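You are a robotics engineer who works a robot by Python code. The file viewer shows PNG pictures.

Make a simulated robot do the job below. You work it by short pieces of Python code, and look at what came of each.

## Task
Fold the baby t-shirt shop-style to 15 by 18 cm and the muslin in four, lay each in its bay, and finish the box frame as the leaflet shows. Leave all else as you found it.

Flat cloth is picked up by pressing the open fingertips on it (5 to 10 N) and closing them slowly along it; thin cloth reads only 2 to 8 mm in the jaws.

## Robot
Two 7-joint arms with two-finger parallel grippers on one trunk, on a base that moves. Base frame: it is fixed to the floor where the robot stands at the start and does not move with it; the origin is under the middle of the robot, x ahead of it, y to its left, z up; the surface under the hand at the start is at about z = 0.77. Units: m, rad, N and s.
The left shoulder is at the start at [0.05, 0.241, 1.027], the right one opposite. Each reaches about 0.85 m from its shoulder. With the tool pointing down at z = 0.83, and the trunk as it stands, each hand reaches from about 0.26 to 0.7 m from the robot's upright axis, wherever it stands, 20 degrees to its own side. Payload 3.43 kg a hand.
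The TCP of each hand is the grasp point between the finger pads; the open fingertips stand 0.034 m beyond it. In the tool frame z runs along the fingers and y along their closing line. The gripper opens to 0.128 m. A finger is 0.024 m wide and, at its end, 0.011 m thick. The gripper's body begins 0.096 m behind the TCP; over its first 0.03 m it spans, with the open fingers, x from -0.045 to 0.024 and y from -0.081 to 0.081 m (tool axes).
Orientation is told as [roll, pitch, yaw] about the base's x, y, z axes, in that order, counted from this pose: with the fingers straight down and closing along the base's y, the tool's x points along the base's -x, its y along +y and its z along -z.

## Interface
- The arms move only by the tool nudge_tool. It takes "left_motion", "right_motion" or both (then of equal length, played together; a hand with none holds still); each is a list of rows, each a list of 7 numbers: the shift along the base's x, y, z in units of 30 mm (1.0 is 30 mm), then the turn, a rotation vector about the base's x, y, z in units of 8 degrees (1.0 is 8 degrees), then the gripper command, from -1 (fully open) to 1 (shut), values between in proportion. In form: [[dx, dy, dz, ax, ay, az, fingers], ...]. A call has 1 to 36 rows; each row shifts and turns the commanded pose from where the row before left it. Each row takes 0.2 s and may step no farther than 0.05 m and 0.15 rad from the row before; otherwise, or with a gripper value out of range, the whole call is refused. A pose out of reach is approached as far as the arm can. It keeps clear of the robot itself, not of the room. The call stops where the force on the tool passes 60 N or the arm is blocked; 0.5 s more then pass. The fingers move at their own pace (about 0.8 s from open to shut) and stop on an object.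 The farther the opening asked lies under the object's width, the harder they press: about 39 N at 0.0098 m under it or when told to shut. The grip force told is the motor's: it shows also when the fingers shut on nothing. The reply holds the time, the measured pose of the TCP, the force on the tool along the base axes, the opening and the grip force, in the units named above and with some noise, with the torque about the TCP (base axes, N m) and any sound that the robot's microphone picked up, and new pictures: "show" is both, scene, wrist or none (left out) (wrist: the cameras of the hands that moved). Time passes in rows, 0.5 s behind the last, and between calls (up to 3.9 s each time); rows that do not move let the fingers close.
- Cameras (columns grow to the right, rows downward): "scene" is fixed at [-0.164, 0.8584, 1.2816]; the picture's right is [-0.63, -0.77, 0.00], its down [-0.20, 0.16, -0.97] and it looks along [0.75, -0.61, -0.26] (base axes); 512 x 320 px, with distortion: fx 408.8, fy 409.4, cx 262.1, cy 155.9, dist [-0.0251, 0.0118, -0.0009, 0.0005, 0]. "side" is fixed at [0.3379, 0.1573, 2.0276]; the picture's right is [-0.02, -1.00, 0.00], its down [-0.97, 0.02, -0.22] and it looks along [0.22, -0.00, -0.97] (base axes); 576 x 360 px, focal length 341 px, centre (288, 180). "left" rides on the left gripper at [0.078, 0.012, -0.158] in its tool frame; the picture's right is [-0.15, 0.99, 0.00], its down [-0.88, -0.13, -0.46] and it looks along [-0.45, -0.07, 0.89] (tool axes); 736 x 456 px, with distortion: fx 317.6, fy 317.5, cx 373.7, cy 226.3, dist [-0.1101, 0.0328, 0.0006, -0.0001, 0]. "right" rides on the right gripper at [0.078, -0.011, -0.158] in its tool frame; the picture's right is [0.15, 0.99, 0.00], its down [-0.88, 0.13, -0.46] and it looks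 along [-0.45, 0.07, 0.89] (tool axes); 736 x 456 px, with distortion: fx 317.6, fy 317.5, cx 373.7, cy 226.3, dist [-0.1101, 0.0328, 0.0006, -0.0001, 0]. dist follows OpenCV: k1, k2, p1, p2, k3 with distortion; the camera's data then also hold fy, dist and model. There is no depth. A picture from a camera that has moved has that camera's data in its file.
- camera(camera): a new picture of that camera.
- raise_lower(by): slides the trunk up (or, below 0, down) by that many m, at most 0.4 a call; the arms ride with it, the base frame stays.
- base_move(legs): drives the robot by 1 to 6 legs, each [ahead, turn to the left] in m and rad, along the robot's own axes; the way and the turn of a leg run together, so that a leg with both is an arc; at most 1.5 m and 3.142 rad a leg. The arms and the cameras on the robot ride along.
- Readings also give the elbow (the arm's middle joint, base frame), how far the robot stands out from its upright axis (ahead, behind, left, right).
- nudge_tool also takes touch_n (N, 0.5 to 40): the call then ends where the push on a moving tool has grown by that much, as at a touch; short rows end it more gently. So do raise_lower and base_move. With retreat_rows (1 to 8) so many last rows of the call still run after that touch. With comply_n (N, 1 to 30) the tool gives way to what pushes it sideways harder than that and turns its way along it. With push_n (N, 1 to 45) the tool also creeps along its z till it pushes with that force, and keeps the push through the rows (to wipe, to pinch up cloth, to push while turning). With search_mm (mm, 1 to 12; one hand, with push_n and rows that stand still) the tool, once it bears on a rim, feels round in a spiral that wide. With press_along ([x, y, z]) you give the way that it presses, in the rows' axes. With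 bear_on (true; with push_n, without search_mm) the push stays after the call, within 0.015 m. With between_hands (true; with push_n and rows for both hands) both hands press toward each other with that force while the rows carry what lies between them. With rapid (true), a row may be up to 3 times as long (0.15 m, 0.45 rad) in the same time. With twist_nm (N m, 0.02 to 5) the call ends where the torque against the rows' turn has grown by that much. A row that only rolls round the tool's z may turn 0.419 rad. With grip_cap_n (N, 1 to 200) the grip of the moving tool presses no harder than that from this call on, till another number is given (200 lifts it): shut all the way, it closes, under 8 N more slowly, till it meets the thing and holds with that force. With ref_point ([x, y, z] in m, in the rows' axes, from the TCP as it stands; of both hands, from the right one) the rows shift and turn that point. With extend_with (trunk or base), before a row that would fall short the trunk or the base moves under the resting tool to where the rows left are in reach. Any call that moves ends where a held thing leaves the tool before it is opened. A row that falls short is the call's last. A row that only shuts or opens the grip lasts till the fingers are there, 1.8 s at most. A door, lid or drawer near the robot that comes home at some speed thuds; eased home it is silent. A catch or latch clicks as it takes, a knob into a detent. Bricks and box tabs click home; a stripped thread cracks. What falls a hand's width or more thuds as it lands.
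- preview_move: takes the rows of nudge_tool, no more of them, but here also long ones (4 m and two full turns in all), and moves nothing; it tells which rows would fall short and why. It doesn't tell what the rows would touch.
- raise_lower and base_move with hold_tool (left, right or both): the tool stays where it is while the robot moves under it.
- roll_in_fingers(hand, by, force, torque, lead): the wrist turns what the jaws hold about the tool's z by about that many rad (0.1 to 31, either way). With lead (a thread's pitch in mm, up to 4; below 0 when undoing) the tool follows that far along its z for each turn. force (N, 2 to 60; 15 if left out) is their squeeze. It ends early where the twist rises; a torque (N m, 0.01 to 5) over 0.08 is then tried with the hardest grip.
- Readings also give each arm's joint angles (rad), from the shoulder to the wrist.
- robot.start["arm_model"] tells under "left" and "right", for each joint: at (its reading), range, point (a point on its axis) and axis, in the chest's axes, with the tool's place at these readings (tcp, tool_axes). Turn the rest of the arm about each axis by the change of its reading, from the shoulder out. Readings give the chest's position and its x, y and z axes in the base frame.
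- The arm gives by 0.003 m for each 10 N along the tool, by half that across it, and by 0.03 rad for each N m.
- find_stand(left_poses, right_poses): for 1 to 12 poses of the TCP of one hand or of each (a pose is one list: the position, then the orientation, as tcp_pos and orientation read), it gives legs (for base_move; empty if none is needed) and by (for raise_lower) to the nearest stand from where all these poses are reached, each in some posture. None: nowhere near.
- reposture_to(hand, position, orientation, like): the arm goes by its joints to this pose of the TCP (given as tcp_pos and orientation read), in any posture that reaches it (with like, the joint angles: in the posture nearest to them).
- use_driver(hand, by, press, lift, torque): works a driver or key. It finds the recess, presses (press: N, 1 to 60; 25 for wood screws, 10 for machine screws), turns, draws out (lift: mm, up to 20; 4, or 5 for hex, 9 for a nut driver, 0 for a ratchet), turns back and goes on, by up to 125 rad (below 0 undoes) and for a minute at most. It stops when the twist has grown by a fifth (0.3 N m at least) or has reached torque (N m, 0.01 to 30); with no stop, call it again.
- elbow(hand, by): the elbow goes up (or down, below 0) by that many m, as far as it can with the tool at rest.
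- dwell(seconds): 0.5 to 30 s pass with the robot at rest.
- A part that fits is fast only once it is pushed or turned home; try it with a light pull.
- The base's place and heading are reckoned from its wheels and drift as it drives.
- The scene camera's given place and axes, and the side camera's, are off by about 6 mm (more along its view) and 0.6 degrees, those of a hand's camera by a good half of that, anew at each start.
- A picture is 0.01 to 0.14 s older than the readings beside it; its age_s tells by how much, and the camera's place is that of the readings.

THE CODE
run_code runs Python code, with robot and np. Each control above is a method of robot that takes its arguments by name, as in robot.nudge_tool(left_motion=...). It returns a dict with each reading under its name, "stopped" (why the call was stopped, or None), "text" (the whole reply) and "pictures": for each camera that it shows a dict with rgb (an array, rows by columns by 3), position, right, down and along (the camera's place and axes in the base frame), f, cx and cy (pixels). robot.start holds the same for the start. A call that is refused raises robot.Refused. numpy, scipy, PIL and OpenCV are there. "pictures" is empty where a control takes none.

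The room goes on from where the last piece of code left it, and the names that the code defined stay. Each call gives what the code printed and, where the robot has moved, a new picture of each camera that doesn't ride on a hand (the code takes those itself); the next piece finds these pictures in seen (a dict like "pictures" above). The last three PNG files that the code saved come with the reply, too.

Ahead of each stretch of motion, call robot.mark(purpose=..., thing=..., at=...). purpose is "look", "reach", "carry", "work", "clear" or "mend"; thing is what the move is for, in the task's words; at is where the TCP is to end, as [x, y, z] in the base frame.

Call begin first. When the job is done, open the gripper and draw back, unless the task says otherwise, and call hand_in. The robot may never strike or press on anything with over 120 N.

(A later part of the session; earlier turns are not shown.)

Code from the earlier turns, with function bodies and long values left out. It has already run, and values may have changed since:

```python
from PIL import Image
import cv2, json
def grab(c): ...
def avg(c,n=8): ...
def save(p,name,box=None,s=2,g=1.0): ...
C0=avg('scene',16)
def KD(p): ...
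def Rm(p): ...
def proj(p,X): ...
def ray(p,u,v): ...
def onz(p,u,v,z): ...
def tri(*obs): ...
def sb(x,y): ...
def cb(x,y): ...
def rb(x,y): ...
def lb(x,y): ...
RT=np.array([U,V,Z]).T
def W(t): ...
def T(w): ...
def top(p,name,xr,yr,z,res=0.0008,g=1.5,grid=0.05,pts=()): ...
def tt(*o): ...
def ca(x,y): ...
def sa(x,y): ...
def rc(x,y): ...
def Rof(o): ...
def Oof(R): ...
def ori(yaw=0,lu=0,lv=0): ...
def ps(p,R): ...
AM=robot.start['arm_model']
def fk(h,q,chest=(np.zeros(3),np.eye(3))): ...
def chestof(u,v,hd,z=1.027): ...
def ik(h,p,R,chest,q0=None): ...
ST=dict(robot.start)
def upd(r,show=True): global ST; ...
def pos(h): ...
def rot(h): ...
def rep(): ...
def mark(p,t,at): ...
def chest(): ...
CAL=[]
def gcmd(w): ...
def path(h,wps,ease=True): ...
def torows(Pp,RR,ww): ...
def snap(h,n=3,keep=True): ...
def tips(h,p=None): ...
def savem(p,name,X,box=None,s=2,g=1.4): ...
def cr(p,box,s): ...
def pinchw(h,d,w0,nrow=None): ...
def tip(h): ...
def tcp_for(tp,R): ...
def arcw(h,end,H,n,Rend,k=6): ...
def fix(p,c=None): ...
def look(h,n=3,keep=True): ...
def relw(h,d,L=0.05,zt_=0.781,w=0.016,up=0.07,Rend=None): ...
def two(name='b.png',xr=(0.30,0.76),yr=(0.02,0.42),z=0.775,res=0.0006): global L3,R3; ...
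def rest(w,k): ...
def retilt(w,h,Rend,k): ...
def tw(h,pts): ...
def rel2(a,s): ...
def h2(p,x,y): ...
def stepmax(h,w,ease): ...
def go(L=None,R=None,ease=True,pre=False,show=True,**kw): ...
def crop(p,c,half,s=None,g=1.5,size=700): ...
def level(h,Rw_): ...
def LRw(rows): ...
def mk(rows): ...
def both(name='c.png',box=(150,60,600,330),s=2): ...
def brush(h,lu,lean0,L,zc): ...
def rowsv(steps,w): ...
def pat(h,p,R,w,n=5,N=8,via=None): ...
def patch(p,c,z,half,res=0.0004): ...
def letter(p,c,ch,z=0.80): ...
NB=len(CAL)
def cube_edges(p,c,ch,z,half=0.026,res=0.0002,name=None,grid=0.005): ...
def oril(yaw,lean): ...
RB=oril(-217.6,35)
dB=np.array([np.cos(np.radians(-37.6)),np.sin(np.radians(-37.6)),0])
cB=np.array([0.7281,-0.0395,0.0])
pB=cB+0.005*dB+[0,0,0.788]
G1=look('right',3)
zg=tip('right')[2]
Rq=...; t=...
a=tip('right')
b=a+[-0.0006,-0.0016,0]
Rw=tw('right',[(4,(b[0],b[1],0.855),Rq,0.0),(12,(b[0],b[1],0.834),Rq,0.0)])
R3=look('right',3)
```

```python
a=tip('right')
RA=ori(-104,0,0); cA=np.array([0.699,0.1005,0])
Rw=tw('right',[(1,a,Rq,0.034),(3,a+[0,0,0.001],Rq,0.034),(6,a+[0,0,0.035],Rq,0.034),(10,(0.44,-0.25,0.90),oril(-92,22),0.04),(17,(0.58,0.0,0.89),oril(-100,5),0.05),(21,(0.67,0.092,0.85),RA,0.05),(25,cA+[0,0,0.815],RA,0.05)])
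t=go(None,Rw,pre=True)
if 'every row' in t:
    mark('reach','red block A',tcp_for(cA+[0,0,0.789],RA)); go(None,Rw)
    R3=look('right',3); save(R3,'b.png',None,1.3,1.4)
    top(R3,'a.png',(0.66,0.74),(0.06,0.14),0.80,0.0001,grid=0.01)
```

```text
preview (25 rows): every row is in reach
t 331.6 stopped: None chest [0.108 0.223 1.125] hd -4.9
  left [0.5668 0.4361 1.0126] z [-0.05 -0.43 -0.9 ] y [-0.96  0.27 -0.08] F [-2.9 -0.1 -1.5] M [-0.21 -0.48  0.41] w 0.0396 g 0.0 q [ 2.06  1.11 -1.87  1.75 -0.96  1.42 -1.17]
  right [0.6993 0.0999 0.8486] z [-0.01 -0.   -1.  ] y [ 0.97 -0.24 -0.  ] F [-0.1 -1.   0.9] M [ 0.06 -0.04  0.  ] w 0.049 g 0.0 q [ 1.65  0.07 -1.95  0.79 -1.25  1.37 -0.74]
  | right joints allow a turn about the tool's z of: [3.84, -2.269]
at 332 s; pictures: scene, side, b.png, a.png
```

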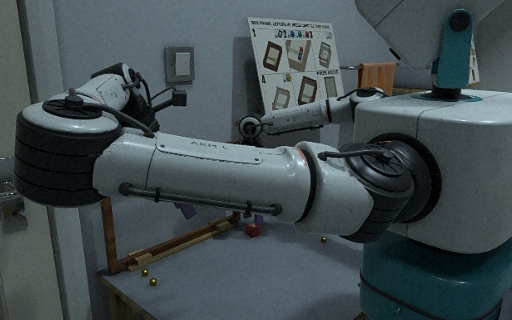

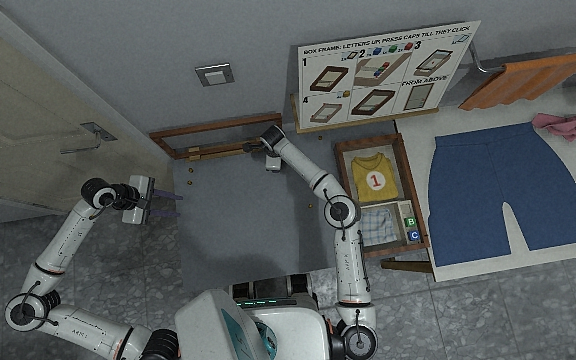

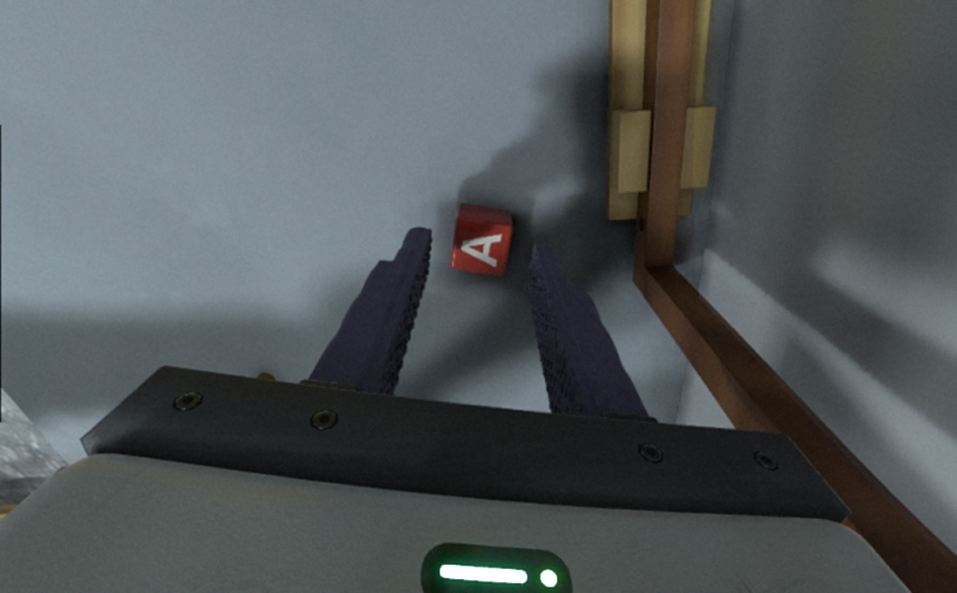

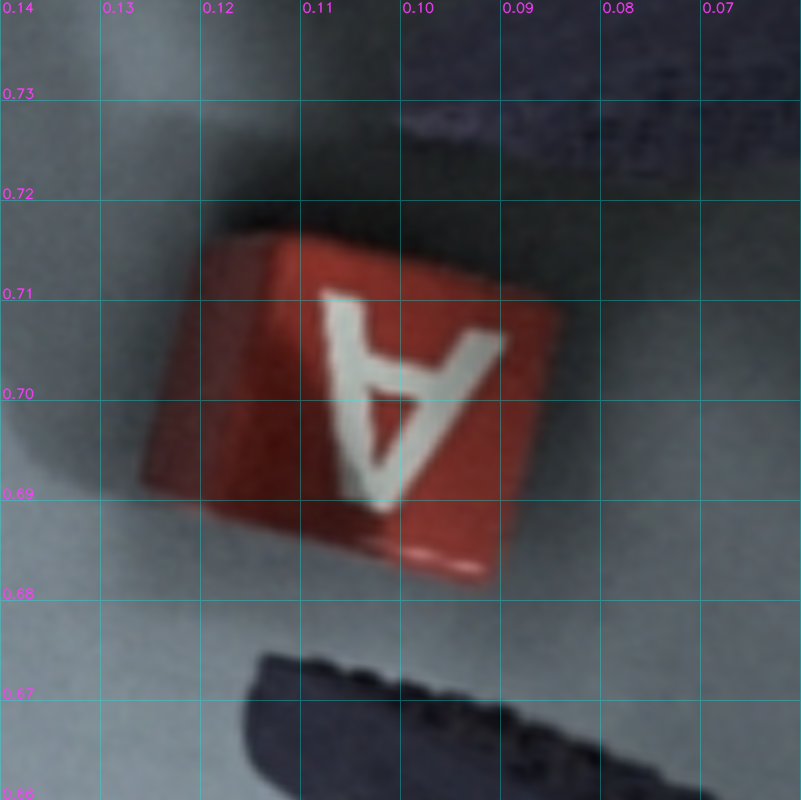

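```python
cA=np.array([0.6991,0.1014,0]); RA=ori(-104.2,0,0)
Rw=tw('right',[(4,cA+[0,0,0.789],RA,0.042),(7,cA+[0,0,0.789],RA,0.0)])
go(None,Rw)
G1=look('right',3); zg=tip('right')[2]; print(tip('right'))
if 0.026<ST['right_grip_width']<0.032:
    Rq=ori(-270,0,0)
    Rw=tw('right',[(4,(0.675,0.10,0.835),ori(-110,0,0),0.0),(11,(0.55,0.0,0.90),ori(-160,0,0),0.0),(19,(0.47,-0.22,0.91),ori(-220,0,0),0.0),(27,(0.4557,-0.329,0.875),Rq,0.0)])
    t=go(None,Rw,pre=True)
    if 'every row' in t:
        mark('carry','red block A',tcp_for((0.4557,-0.329,0.838),Rq)); go(None,Rw)
        R3=look('right',3); save(R3,'c.png',(240,100,500,300),3,1.5)
        zt=tip('right')[2]+0.80-zg; print(tip('right'),zt)
        Image.fromarray(np.hstack([top(R3,None,(0.38,0.50),(-0.36,-0.29),z,0.000125,grid=0.01) for z in (zt,0.826)])).save('a.png')
```

```text
t 333.9 stopped: None chest [0.108 0.223 1.125] hd -4.9
  left [0.5668 0.436  1.0127] z [-0.05 -0.43 -0.9 ] y [-0.96  0.27 -0.08] F [-3.1  0.2 -1.2] M [-0.22 -0.52  0.41] w 0.0396 g 0.0 q [ 2.06  1.11 -1.87  1.75 -0.96  1.42 -1.17]
  right [0.6989 0.1012 0.8232] z [ 0.  0. -1.] y [ 0.97 -0.25  0.  ] F [-1.  -1.1  0.5] M [ 0.14 -0.05  0.04] w 0.0288 g 38.5 q [ 1.6   0.06 -1.96  0.79 -1.27  1.32 -0.72]
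  | right joints allow a turn about the tool's z of: [3.84, -2.269]
[0.69896679 0.10133021 0.78920042]
preview (31 rows): every row is in reach
t 340.6 stopped: None chest [0.108 0.223 1.125] hd -4.9
  left [0.5668 0.436  1.0127] z [-0.05 -0.43 -0.9 ] y [-0.96  0.27 -0.08] F [-1.1 -0.4 -0.4] M [-0.05 -0.21  0.21] w 0.0396 g 0.0 q [ 2.06  1.11 -1.88  1.75 -0.96  1.42 -1.17]
  right [ 0.4555 -0.3293  0.9084] z [-0.  0. -1.] y [-1. -0.  0.] F [-1.7 -1.   1.1] M [ 0.15 -0.33  0.04] w 0.0288 g 39.0 q [ 2.15  1.48 -2.14  1.65 -1.52  1.58  1.64]
  | right joints allow a turn about the tool's z of: [1.222, -4.538]
[ 0.45546543 -0.32924058  0.87440014] 0.8851997110007043
at 341 s; pictures: scene, side, c.png, a.png
```

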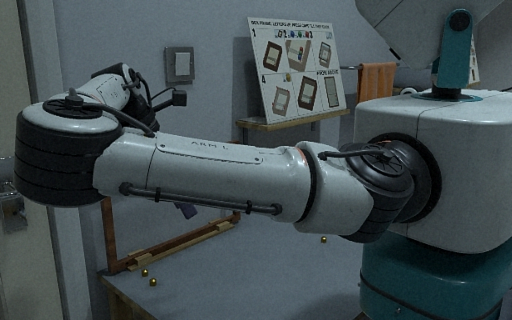

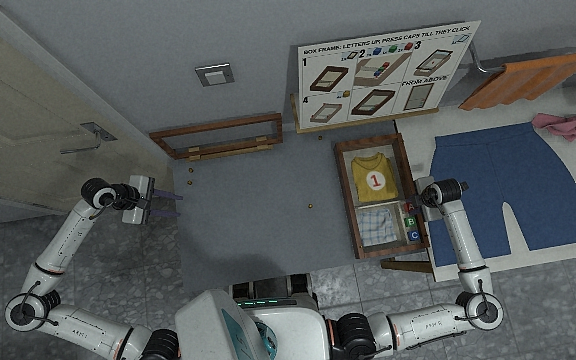

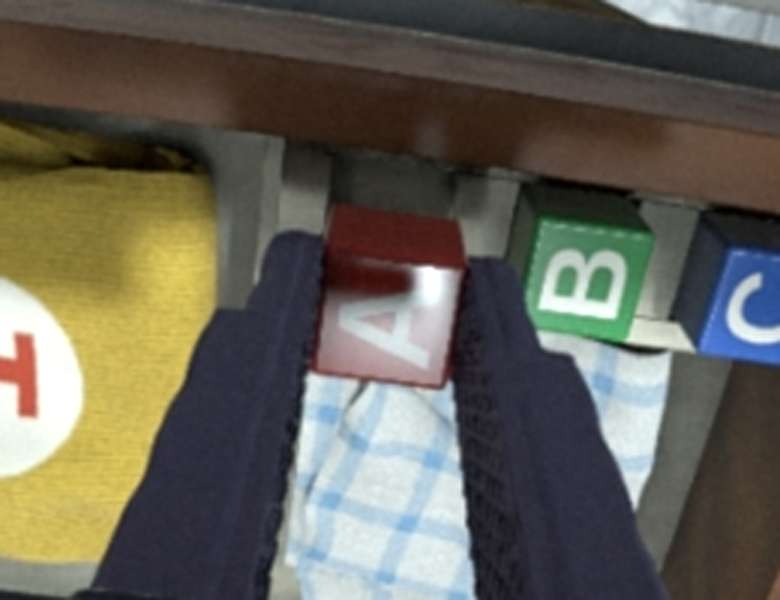

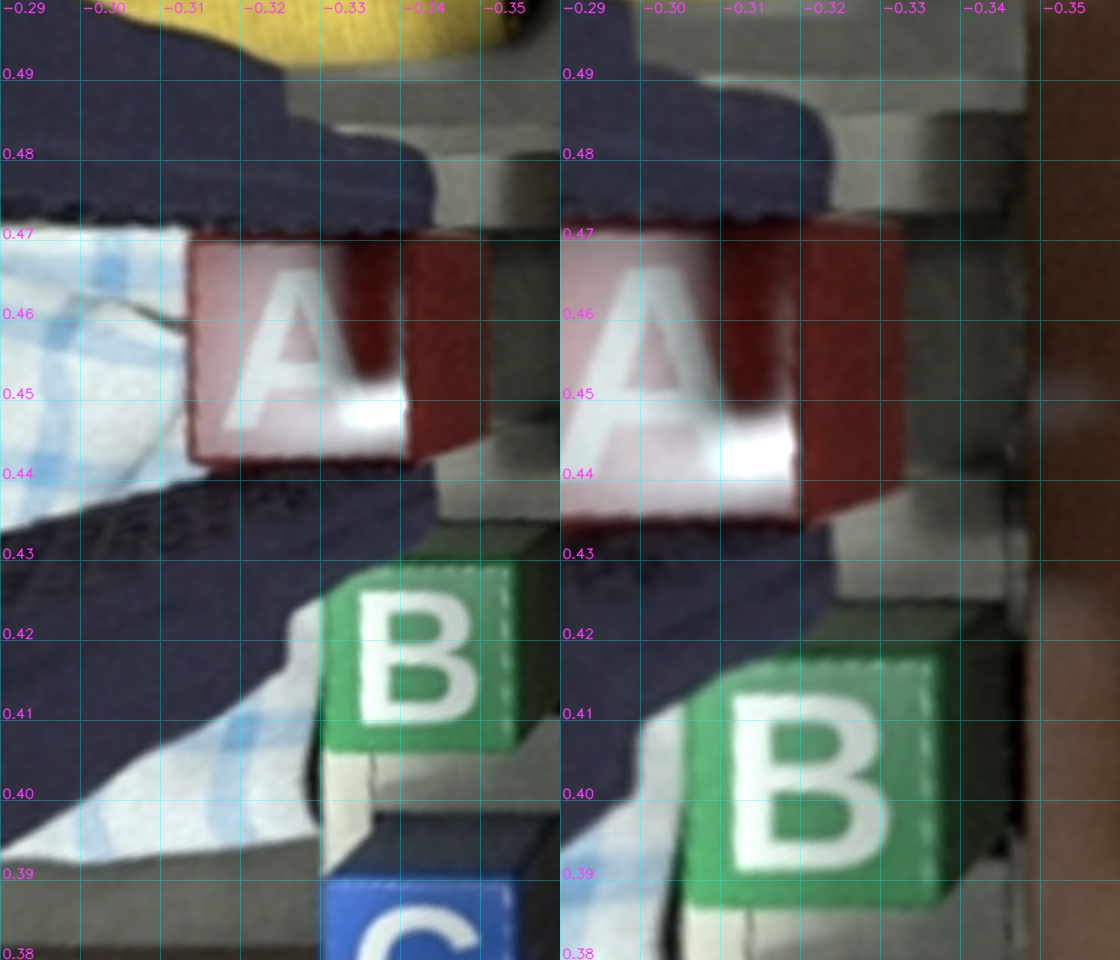

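```python
a=tip('right'); b=a+[0.0008,-0.0011,0]; Rq=ori(-270.6,0,0)
Rw=tw('right',[(4,(b[0],b[1],0.855),Rq,0.0),(12,(b[0],b[1],0.8345),Rq,0.0)])
go(None,Rw,touch_n=6); print(tip('right'))
R3=look('right',3); save(R3,'c.png',(240,100,500,300),3,1.6)
# the rack and the glazed front, from pictures already taken
for i in range(NB,len(CAL)): print(i,CAL[i]['hand'],T(CAL[i]['position']).round(3),T(CAL[i]['along']).round(2))
```

```text
t 342.9 stopped: stopped in row 9 (right hand): the force on the tool changed by as much as was asked; the commanded pose now lies on the row's line, as far along as the tool got chest [0.108 0.223 1.125] hd -4.9
  left [0.5666 0.4363 1.0126] z [-0.05 -0.43 -0.9 ] y [-0.96  0.27 -0.08] F [-2.3 -0.7 -0.7] M [-0.01 -0.4   0.28] w 0.0396 g 0.1 q [ 2.06  1.11 -1.87  1.75 -0.96  1.42 -1.17]
  right [ 0.4561 -0.3294  0.8792] z [-0.  0. -1.] y [-1.    0.01  0.  ] F [-0.4 -1.7  5. ] M [ 0.26 -0.04 -0.02] w 0.0288 g 38.6 q [ 2.08  1.47 -2.15  1.64 -1.53  1.49  1.66]
  | right joints allow a turn about the tool's z of: [1.222, -4.538] | stopped in row 9 (right hand): the force on the tool changed by as much as was asked; the commanded pose now lies on the row's line, as far along as the tool got
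[ 0.45599231 -0.32932512  0.84520034]
84 right [ 0.402 -0.223  1.091] [ 0.01 -0.46 -0.89]
85 left [0.542 0.442 1.088] [ 0.14 -0.02 -0.99]
86 right [0.49  0.107 1.017] [-0.45 -0.05 -0.89]
87 right [0.577 0.074 1.003] [-0.46 -0.02 -0.89]
88 right [0.574 0.075 0.981] [-0.45 -0.02 -0.89]
89 right [ 0.348 -0.25   1.068] [ 0.07 -0.45 -0.89]
90 right [ 0.348 -0.251  1.03 ] [ 0.07 -0.45 -0.89]
91 right [ 0.348 -0.251  1.07 ] [ 0.07 -0.45 -0.89]
92 right [0.665 0.015 1.029] [ 0.09 -0.13 -0.99]
93 right [ 0.702 -0.005  0.99 ] [ 0.07 -0.14 -0.99]
94 right [ 0.397 -0.37   1.076] [ 0.07  0.15 -0.99]
95 right [ 0.395 -0.371  1.039] [ 0.07  0.14 -0.99]
96 right [0.708 0.179 1.006] [-0.05 -0.45 -0.89]
97 right [0.707 0.179 0.981] [-0.05 -0.45 -0.89]
98 right [ 0.468 -0.406  1.066] [-0.07  0.45 -0.89]
99 right [ 0.467 -0.407  1.036] [-0.06  0.45 -0.89]
at 343 s; pictures: scene, side, c.png
```

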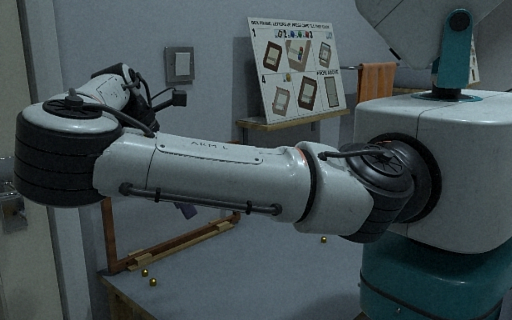

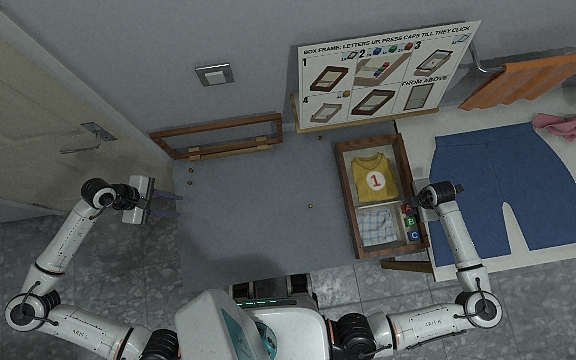

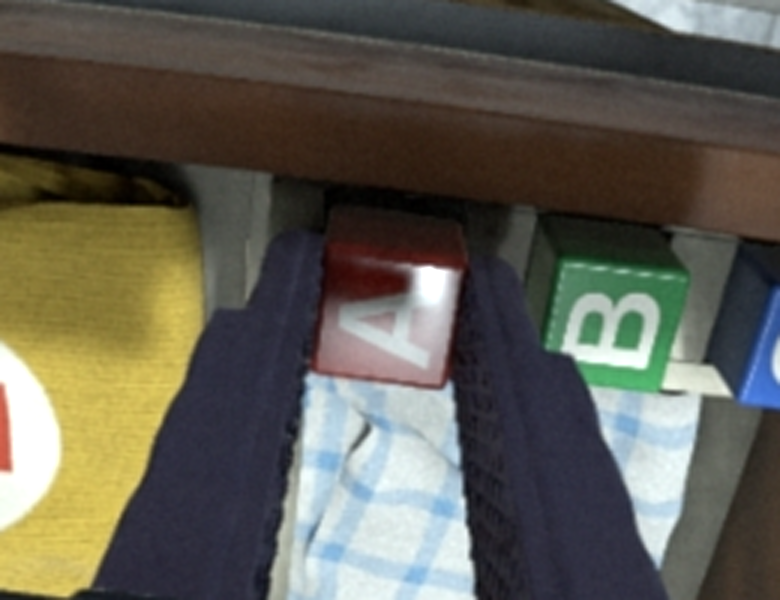

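```python
st=[(0,-0.0007,0),(0,-0.0007,0),(0,-0.0005,0),(0,0,0),(0,0,0),(0,0,0)]
r=robot.nudge_tool(right_motion=rowsv(st,0.0),push_n=5); upd(r); print(tip('right'))
R3=look('right',3); save(R3,'c.png',(240,100,500,300),3,1.6)
P96=fix(CAL[96]); P92=fix(CAL[92]); P85=fix(CAL[85]); P97=fix(CAL[97])
save(P97,'a.png',(450,0,736,456),2.5,2.0)
save(P92,'b.png',(0,0,300,300),3.5,1.8)
```

```text
t 344.4 stopped: None chest [0.108 0.223 1.125] hd -4.9
  left [0.5667 0.4361 1.0127] z [-0.05 -0.43 -0.9 ] y [-0.96  0.27 -0.08] F [-2.3 -0.7 -0.8] M [-0.02 -0.39  0.27] w 0.0396 g 0.0 q [ 2.06  1.11 -1.88  1.75 -0.96  1.42 -1.17]
  right [ 0.4567 -0.3316  0.8782] z [-0.  0. -1.] y [-1.    0.01  0.  ] F [ 0.2 -1.   3.6] M [ 0.12  0.08 -0.06] w 0.0288 g 38.7 q [ 2.08  1.47 -2.15  1.64 -1.52  1.49  1.65]
  | right joints allow a turn about the tool's z of: [1.222, -4.538]
[ 0.45657974 -0.33153304  0.84420034]
at 344 s; pictures: scene, side, c.png, a.png, b.png
```

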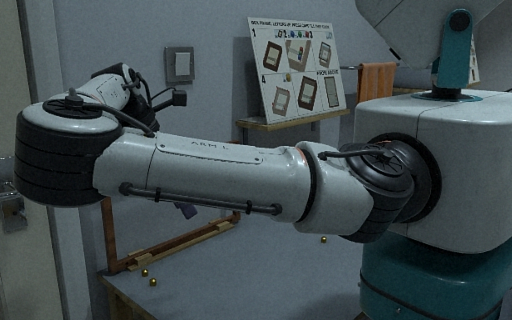

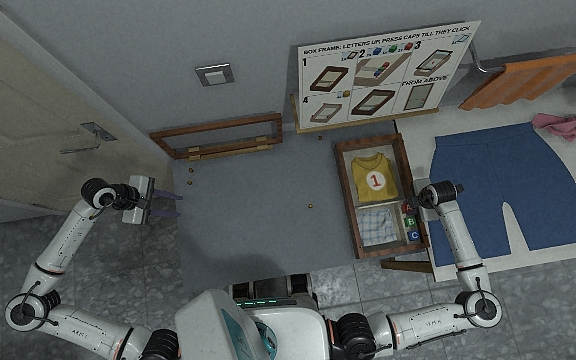

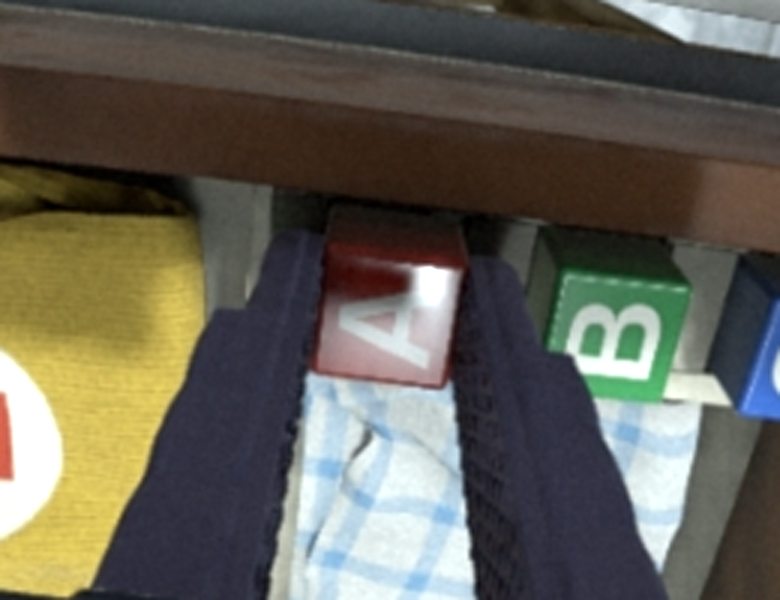

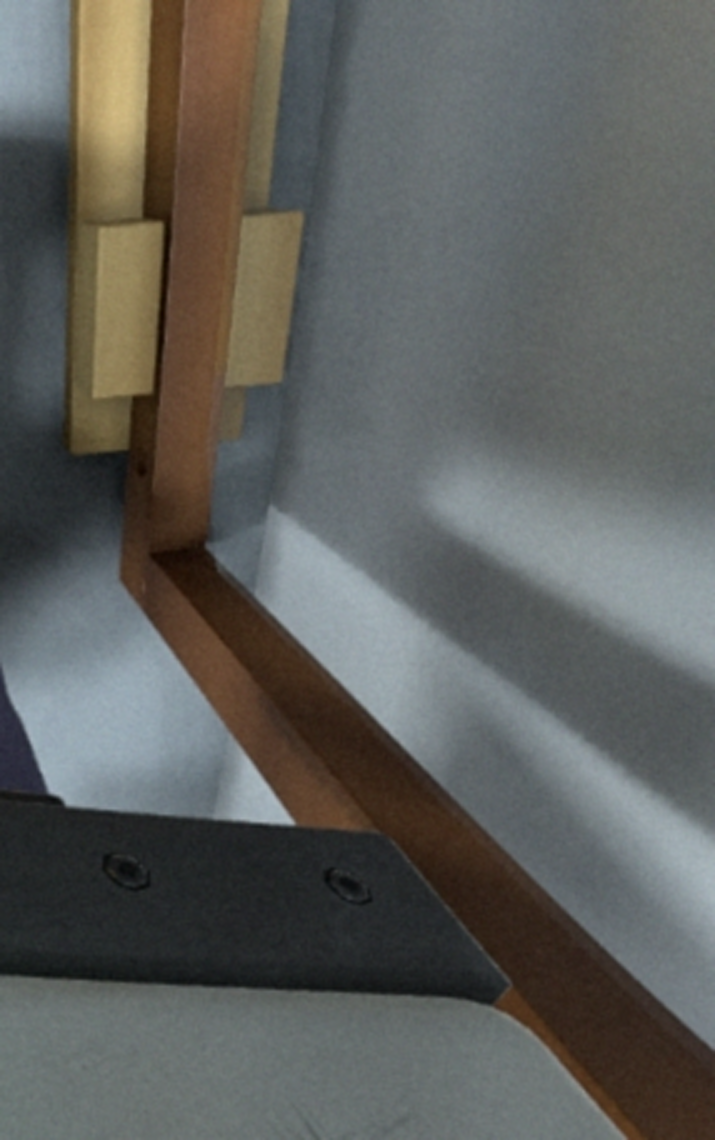

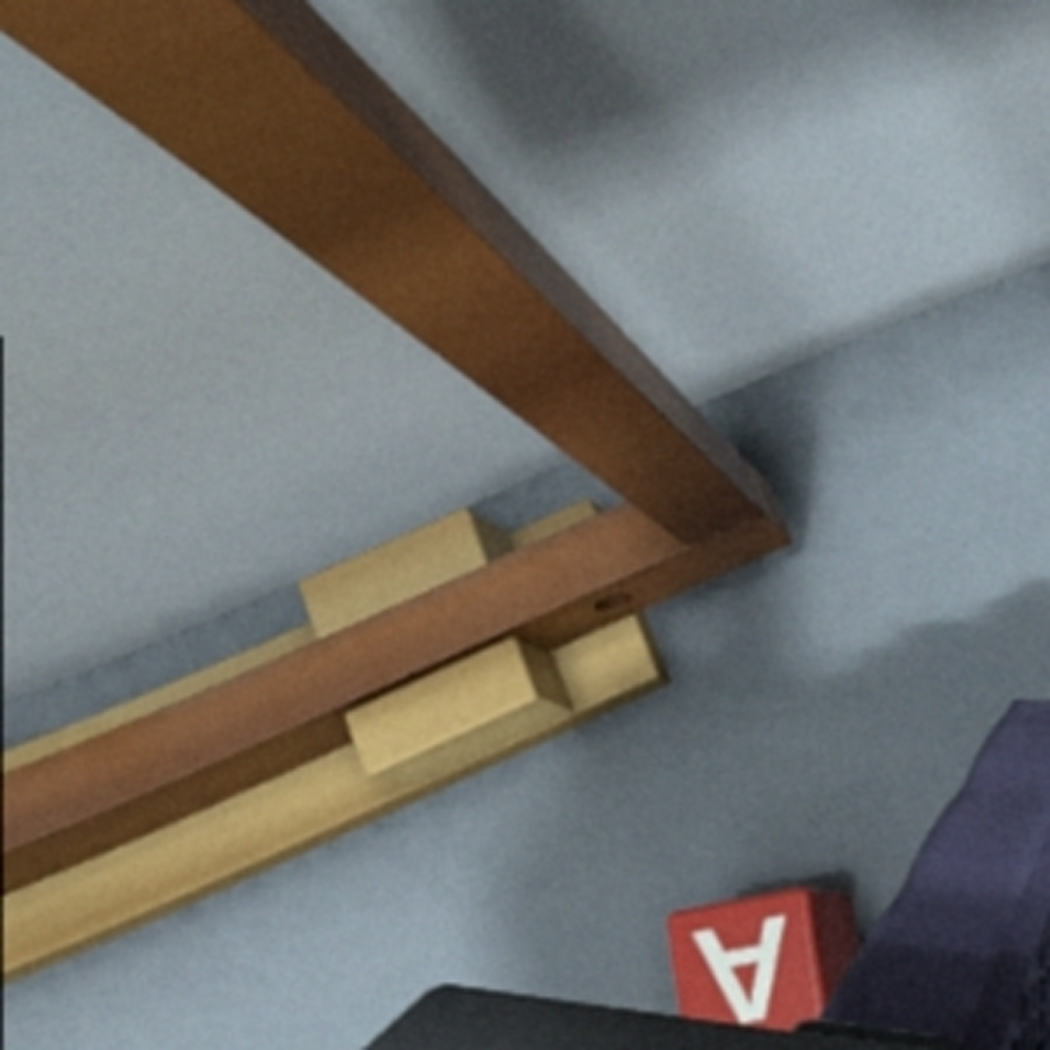

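```python
R3=look('right',12,False); Pa=fix(CAL[99])
def gam(p,g=0.6):
    q=dict(p); q['rgb']=255*(np.clip(p['rgb'],0,255)/255)**g; return q
Image.fromarray(np.hstack([top(gam(p),None,(0.385,0.495),(-0.365,-0.305),0.826,0.00011,g=1.5,grid=0.01) for p in (Pa,R3)])).save('a.png')
Image.fromarray(np.hstack([top(gam(p),None,(0.385,0.495),(-0.365,-0.305),0.849,0.00011,g=1.2,grid=0.01) for p in (R3,)]+[top(gam(R3),None,(0.385,0.495),(-0.365,-0.305),0.855,0.00011,g=1.2,grid=0.01)])).save('b.png')
```

```text
at 344 s; pictures: a.png, b.png
```

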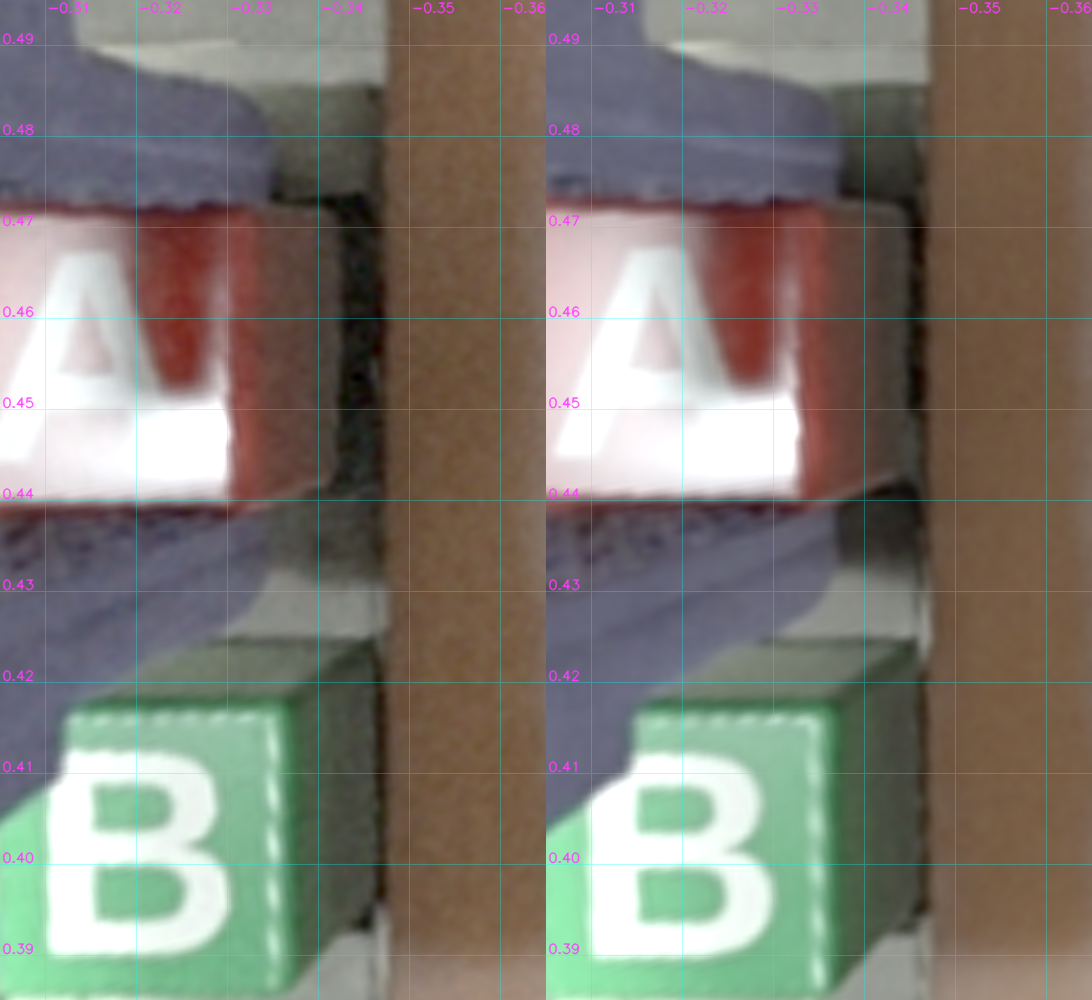

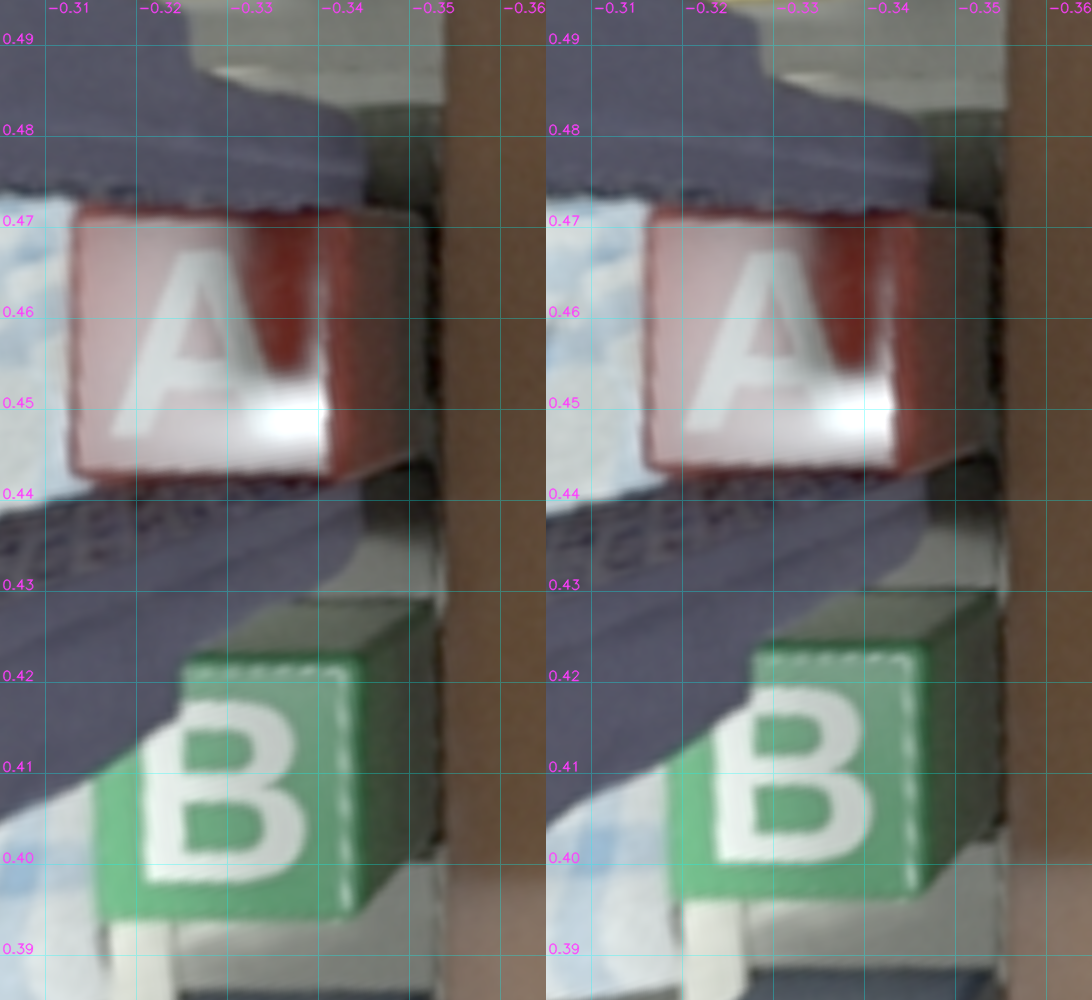

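```python
r=robot.nudge_tool(right_motion=rowsv([(0,0,-0.002)]*4,0.0),touch_n=7); upd(r); print(tip('right'))
R3=look('right',3); save(gam(R3),'c.png',(240,100,500,300),3,1.1)
```

```text
t 345.5 stopped: None chest [0.107 0.224 1.125] hd -4.9
  left [0.5664 0.4364 1.0128] z [-0.05 -0.43 -0.9 ] y [-0.96  0.28 -0.08] F [-2.3 -0.6 -0.7] M [-0.01 -0.39  0.28] w 0.0396 g 0.0 q [ 2.06  1.11 -1.88  1.75 -0.96  1.42 -1.17]
  right [ 0.4565 -0.3316  0.8723] z [-0.  0. -1.] y [-1.    0.01  0.  ] F [-0.4 -0.9  8. ] M [ 0.05  0.25 -0.1 ] w 0.0288 g 38.2 q [ 2.06  1.47 -2.16  1.64 -1.53  1.47  1.65]
  | right joints allow a turn about the tool's z of: [1.222, -4.538]
[ 0.45644889 -0.33157309  0.83830007]
at 346 s; pictures: scene, side, c.png
```

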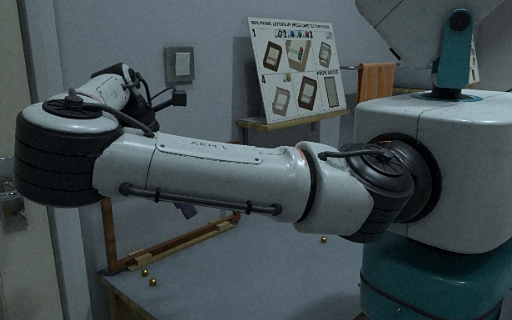

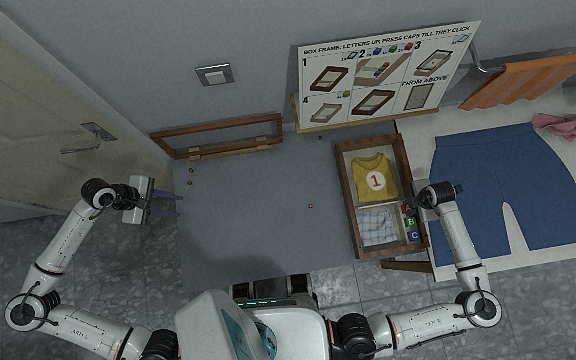

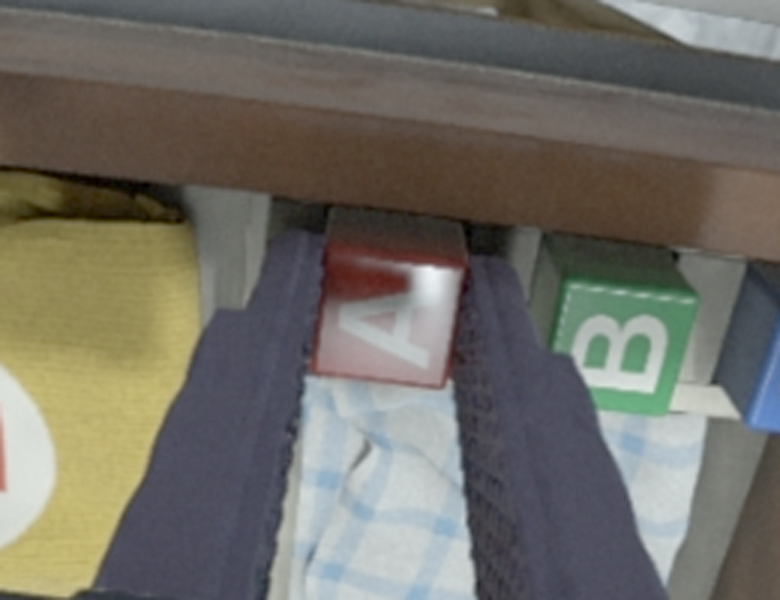

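```python
fa=cr(P92,(0,0),3.5); fb=cr(P97,(450,0),2.5)
for nm,a_,b_ in [('outer bottom front corner',(790,542),(121,578)),('inner front',(690,543),(150,553)),('inner back',(632,503),(207,547)),('hole',(613,602),(143,470)),
  ('front block back-right',(515,638),(153,393)),('front block front-right',(537,690),(93,397)),('front block back-left',(345,712),(163,222)),('front block front-left',(368,773),(98,225)),
  ('rear block back-right',(470,508),(283,383)),('rear block back-left',(300,583),(304,212)),('plate corner',(660,675),(72,454))]:
    print(nm,tt(fa(*a_),fb(*b_)))
def wallview(p,name,vr,zr,u,res=0.0005,g=1.5,grid=0.02):
    zs=np.arange(zr[1],zr[0],-res); ys=np.arange(vr[1],vr[0],-res)
    X=W(np.stack(np.broadcast_arrays(np.array(u),ys[None,:],zs[:,None]),-1))
    m=proj(p,X).astype(np.float32)
    a=np.ascontiguousarray(np.clip(cv2.remap(p['rgb'].astype(np.float32),m[...,0],m[...,1],cv2.INTER_CUBIC)*g,0,255).astype(np.uint8)); o=a.copy()
    for z in np.arange(np.ceil(zr[0]/grid)*grid,zr[1],grid):
        r_=int(round((zr[1]-z)/res)); cv2.line(o,(0,r_),(a.shape[1],r_),(0,255,255),1); cv2.putText(a,'%.2f'%z,(2,r_-2),0,0.4,(255,60,255),1,16)
    for y in np.arange(np.ceil(vr[0]/grid)*grid,vr[1],grid):
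        c=int(round((vr[1]-y)/res)); cv2.line(o,(c,0),(c,a.shape[0]),(0,255,255),1); cv2.putText(a,'%.2f'%y,(c+2,12),0,0.4,(255,60,255),1,16)
    a=cv2.addWeighted(a,0.75,o,0.25,0)
    if name: Image.fromarray(a).save(name)
    return a
S2=avg('side',12)
wallview(C0,'a.png',(0.02,0.52),(0.75,1.06),0.795)
save(S2,'b.png',(135,95,305,175),7,1.4)
save(P85,'c.png',(0,0,300,456),2.5,1.6)
```

```text
outer bottom front corner (array([0.7896, 0.0636, 0.7794]), [0.0003, 0.0003])
inner front (array([0.7902, 0.0801, 0.7964]), [0.0003, 0.0003])
inner back (array([0.7998, 0.0855, 0.8058]), [0.0007, 0.0007])
hole (array([0.7881, 0.1018, 0.7914]), [0.0001, 0.0001])
front block back-right (array([0.7879, 0.1229, 0.7948]), [0.0, 0.0])
front block front-right (array([0.7742, 0.1227, 0.794 ]), [0.0009, 0.0009])
front block back-left (array([0.7879, 0.1622, 0.7952]), [0.0004, 0.0004])
front block front-left (array([0.7735, 0.1625, 0.7943]), [0.0005, 0.0005])
rear block back-right (array([0.8209, 0.1227, 0.7945]), [0.0001, 0.0001])
rear block back-left (array([0.8202, 0.1623, 0.7953]), [0.0001, 0.0001])
plate corner (array([0.7737, 0.1028, 0.778 ]), [0.0001, 0.0001])
at 346 s; pictures: a.png, b.png, c.png
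```

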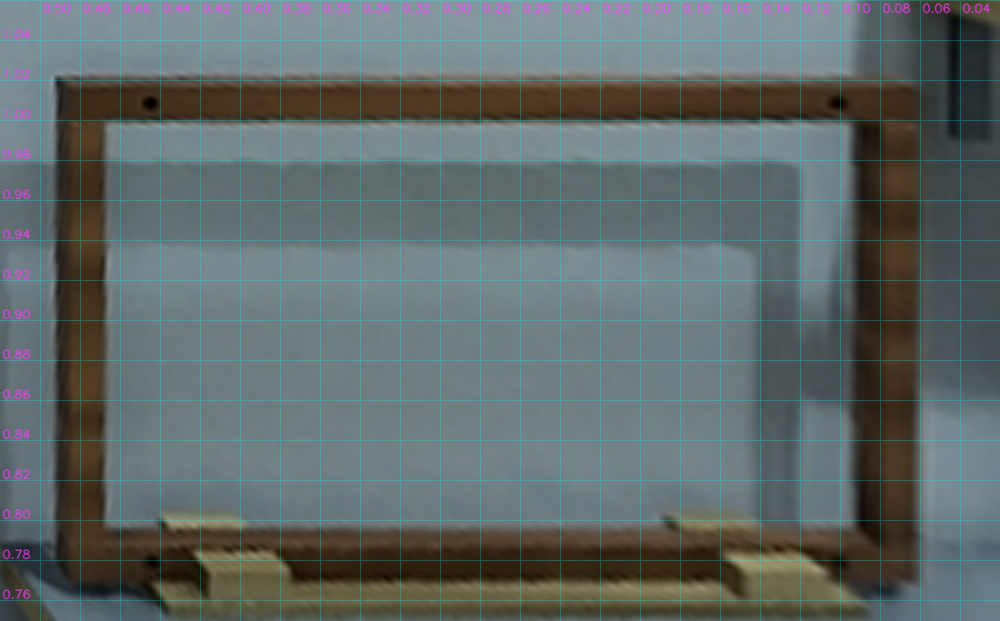

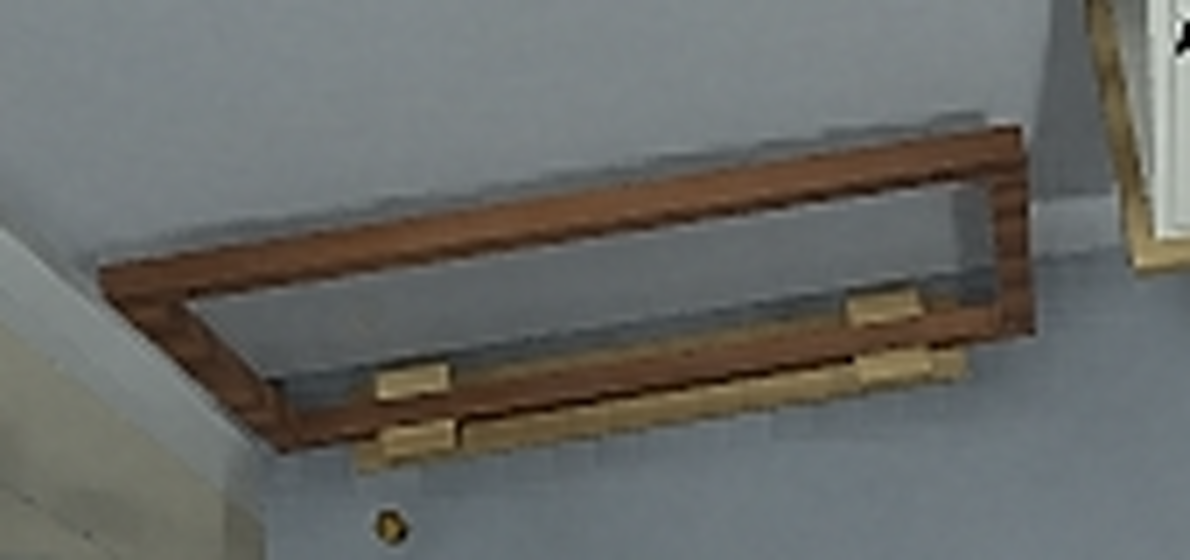

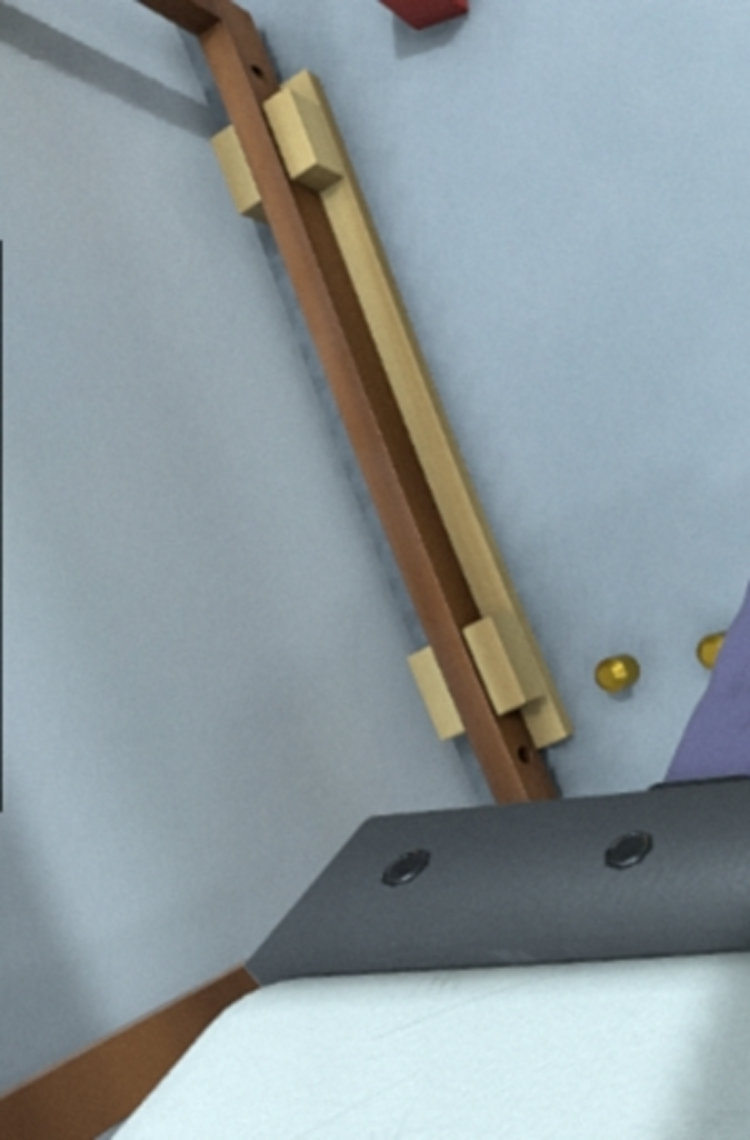

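```python
C2=avg('scene',6)
print('switch centre',tt((S2,214,75),(C2,180,66)),'low corner',tt((S2,232,82),(C2,195,84)))
print('wall foot',T(onz(*fa(700,400),0.77)).round(4),T(onz(*fa(1040,262),0.77)).round(4),T(onz(*fb(272,505),0.77)).round(4),T(onz(*fb(330,60),0.77)).round(4))
ch=chest(); print(T(ch[0]))
RH=RT@np.array([[1,0,0],[0,0,-1],[0,1,0]],float)  # columns: tool x=+u, y=+z, z=-v
print(np.linalg.det(RH), T(RH[:,0]),T(RH[:,1]),T(RH[:,2]), np.abs(RH-ori(180,0,-90)).max())
for cz in (1.125,1.17,1.225):
    c=chestof(0.108,0.223,-4.9,cz); print('chest',cz)
    for nm,h,p_,R_,q0 in [('pre','left',(0.795,0.274,1.045),ori(90,18,0),[2,0.3,-2,0.8,-1.2,1.4,-0.7]),('grip15','left',(0.80,0.274,0.997),ori(90,15,0),[2,0.3,-2,0.8,-1.2,1.4,-0.7]),('grip6','left',(0.7745,0.274,0.997),ori(90,6,0),[2,0.3,-2,0.8,-1.2,1.4,-0.7]),
        ('lift','left',(0.77,0.274,1.03),ori(90,6,0),[2,0.3,-2,0.8,-1.2,1.4,-0.7]),('yaw','left',(0.53,0.27,1.05),ori(170,0,-15),[2,0.6,-2,1.5,-1.2,1.5,0.7]),('place','left',(0.523,-0.147,0.872),RH,[1.5,0.3,-2,1,-1.2,0.5,0.7]),
        ('watch','right',(0.534,-0.254,0.99),ori(-90,0,20),[2.1,1.5,-2,1.4,-1.2,1.8,-1.5]),('watch2','right',(0.512,-0.24,0.99),ori(-270,0,-20),[2.1,1.2,-2,1.6,-1.5,1.5,1.6])]:
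        q,e,er,el=ik(h,tcp_for(p_,R_),R_,c,np.array(q0,float)); print('  ',nm,q.round(2),round(e,4),round(er,3),el.round(2))
print(AM['left']['range'])
```

```text
switch centre (array([0.8411, 0.2215, 1.2318]), [0.0012, 0.0012]) low corner (array([0.8387, 0.1804, 1.1846]), [0.0016, 0.0016])
wall foot [0.8392 0.0727 0.77  ] [ 0.8391 -0.0186  0.77  ] [0.8378 0.0783 0.77  ] [0.837  0.1945 0.77  ]
[0.10732394 0.22375074 1.1252    ]
1.0000000000000002 [ 1.00000000e+00 -2.73080821e-18  0.00000000e+00] [0. 0. 1.] [ 2.73080821e-18 -1.00000000e+00  0.00000000e+00] 2.373973988462406e-16
chest 1.125
   pre [ 2.01  0.06 -1.96  0.64 -1.21  1.46 -0.95] 0.0 0.0 [0.46 0.43 1.25]
   grip15 [ 1.91  0.02 -1.98  0.57 -1.2   1.44 -0.99] 0.0 0.0 [0.47 0.42 1.22]
   grip6 [ 1.84 -0.15 -1.95  0.15 -1.15  1.66 -1.19] 0.0003 0.008 [0.47 0.37 1.2 ]
   lift [ 1.89 -0.16 -1.94  0.14 -1.16  1.71 -1.2 ] 0.001 0.024 [0.46 0.37 1.21]
   yaw [ 2.21  0.64 -1.77  1.78 -0.94  1.41  1.01] 0.0 0.0 [0.4  0.61 1.28]
   place [ 0.72 -0.12 -1.16  1.08 -0.87  0.46 -0.1 ] 0.0 0.0 [0.38 0.39 0.9 ]
   watch [ 2.07  1.16 -1.92  1.2  -1.07  1.76 -1.57] 0.0 0.0 [ 0.24 -0.31  1.19]
   watch2 [ 2.23  1.07 -2.03  1.79 -1.55  1.82  2.1 ] 0.0 0.0 [ 0.25 -0.29  1.22]
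chest 1.17
   pre [ 1.96  0.11 -1.99  0.78 -1.24  1.36 -0.87] 0.0 0.0 [0.47 0.45 1.28]
   grip15 [ 1.86  0.07 -2.    0.68 -1.23  1.35 -0.92] 0.0 0.0 [0.48 0.44 1.25]
   grip6 [ 1.82 -0.03 -1.96  0.43 -1.16  1.54 -1.06] 0.0 0.0 [0.48 0.4  1.24]
   lift [ 1.86 -0.05 -1.95  0.38 -1.15  1.61 -1.08] 0.0 0.001 [0.47 0.4  1.25]
   yaw [ 2.14  0.67 -1.82  1.86 -1.02  1.32  1.04] 0.0 0.0 [0.41 0.62 1.3 ]
   place [ 0.66 -0.18 -1.11  0.91 -0.79  0.56 -0.31] 0.0 0.0 [0.36 0.37 0.94]
   watch [ 2.    1.19 -1.95  1.25 -1.08  1.66 -1.59] 0.0 0.0 [ 0.24 -0.31  1.22]
   watch2 [ 2.15  1.09 -2.06  1.84 -1.61  1.73  2.14] 0.0 0.0 [ 0.25 -0.3   1.25]
chest 1.225
   pre [ 1.9   0.14 -2.02  0.88 -1.28  1.26 -0.8 ] 0.0 0.0 [0.48 0.46 1.32]
   grip15 [ 1.79  0.09 -2.03  0.74 -1.27  1.25 -0.87] 0.0 0.0 [0.48 0.44 1.28]
   grip6 [ 1.75  0.01 -1.99  0.54 -1.18  1.43 -1.  ] 0.0 0.0 [0.48 0.42 1.27]
   lift [ 1.81  0.02 -1.97  0.56 -1.17  1.48 -1.  ] 0.0 0.0 [0.48 0.42 1.29]
   yaw [ 2.05  0.68 -1.87  1.93 -1.13  1.21  1.06] 0.0 0.0 [0.42 0.62 1.34]
   place [ 0.66 -0.29 -1.07  0.57 -0.63  0.73 -0.59] 0.0 0.001 [0.35 0.34 1.  ]
   watch [ 1.9   1.21 -1.98  1.28 -1.08  1.53 -1.63] 0.0 0.0 [ 0.24 -0.31  1.26]
   watch2 [ 2.04  1.1  -2.1   1.86 -1.68  1.62  2.2 ] 0.0 0.0 [ 0.26 -0.3   1.29]
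[[-1.15192, 2.96706], [-0.40143, 2.56563], [-2.56563, 2.56563], [0.03491, 2.51327], [-2.86234, 2.86234], [-2.00713, 2.00713], [-3.00197, 3.00197]]
at 346 s; pictures: none, as the robot has not moved
```

```python
def onu(p,x,y,u):
    d=T(ray(p,x,y)); o=T(p['position']); return o+d*(u-o[0])/d[0]
fc=cr(P85,(0,0),2.5)
print('holes from left cam',onu(*fc(524,754),0.7895).round(4),onu(*fc(258,71),0.7895).round(4))
a=tip('right')
mark('clear','red block A',a+[0,0,0.09])
go(None,tw('right',[(1,a+[0,0,0.001],Rq,0.034),(3,a+[0,0,0.003],Rq,0.034)]),show=False)
r=robot.raise_lower(by=0.05); upd(r,False)
R3=look('right',2); save(gam(R3,0.7),'c.png',(200,100,620,320),2.5,1.1)
RG=ori(90,20,0); ax=T(RG[:,2]); pG=np.array([0.7985,0.272,0.997])
Lw=tw('left',[(9,(0.70,0.31,1.07),ori(86,14,-8),0.038),(15,pG-0.055*ax,RG,0.038)])
RW=ori(-270,0,-20)
Rw=tw('right',[(7,(0.485,-0.29,0.965),ori(-270,0,-10),0.015),(15,(0.512,-0.24,0.99),RW,0.0)])
t=go(Lw,Rw,pre=True)
if 'every row' in t:
    mark('reach','glazed front',tcp_for(pG,RG)); go(Lw,Rw)
    PW=look('right',12); L3=look('left',6)
    save(gam(PW,0.8),'a.png',None,1.6,1.2); save(gam(L3,0.8),'b.png',None,1.6,1.2)
```

```text
holes from left cam [0.7895 0.4406 0.7861] [0.7895 0.1006 0.7893]
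preview (15 rows): every row is in reach
t 351.1 stopped: None chest [0.108 0.223 1.175] hd -4.9
  left [0.7683 0.2718 1.0803] z [ 0.34 -0.   -0.94] y [-0.94 -0.   -0.34] F [-2.3 -0.1 -0.9] M [-0.05 -0.26  0.14] w 0.0396 g 0.0 q [ 1.99  0.18 -1.96  0.97 -1.31  1.32 -0.75]
  right [ 0.5117 -0.2279  1.0224] z [ 0.   -0.35 -0.94] y [-1.   -0.01  0.  ] F [ 0.2 -1.3  0.7] M [ 0.17  0.2  -0.05] w 0.0 g 30.6 q [ 2.13  1.09 -2.05  1.84 -1.62  1.73  2.15]
  | left joints allow a turn about the tool's z of: [2.269, -3.84] | right joints allow a turn about the tool's z of: [0.873, -5.061]
at 351 s; pictures: scene, side, c.png, a.png, b.png
```

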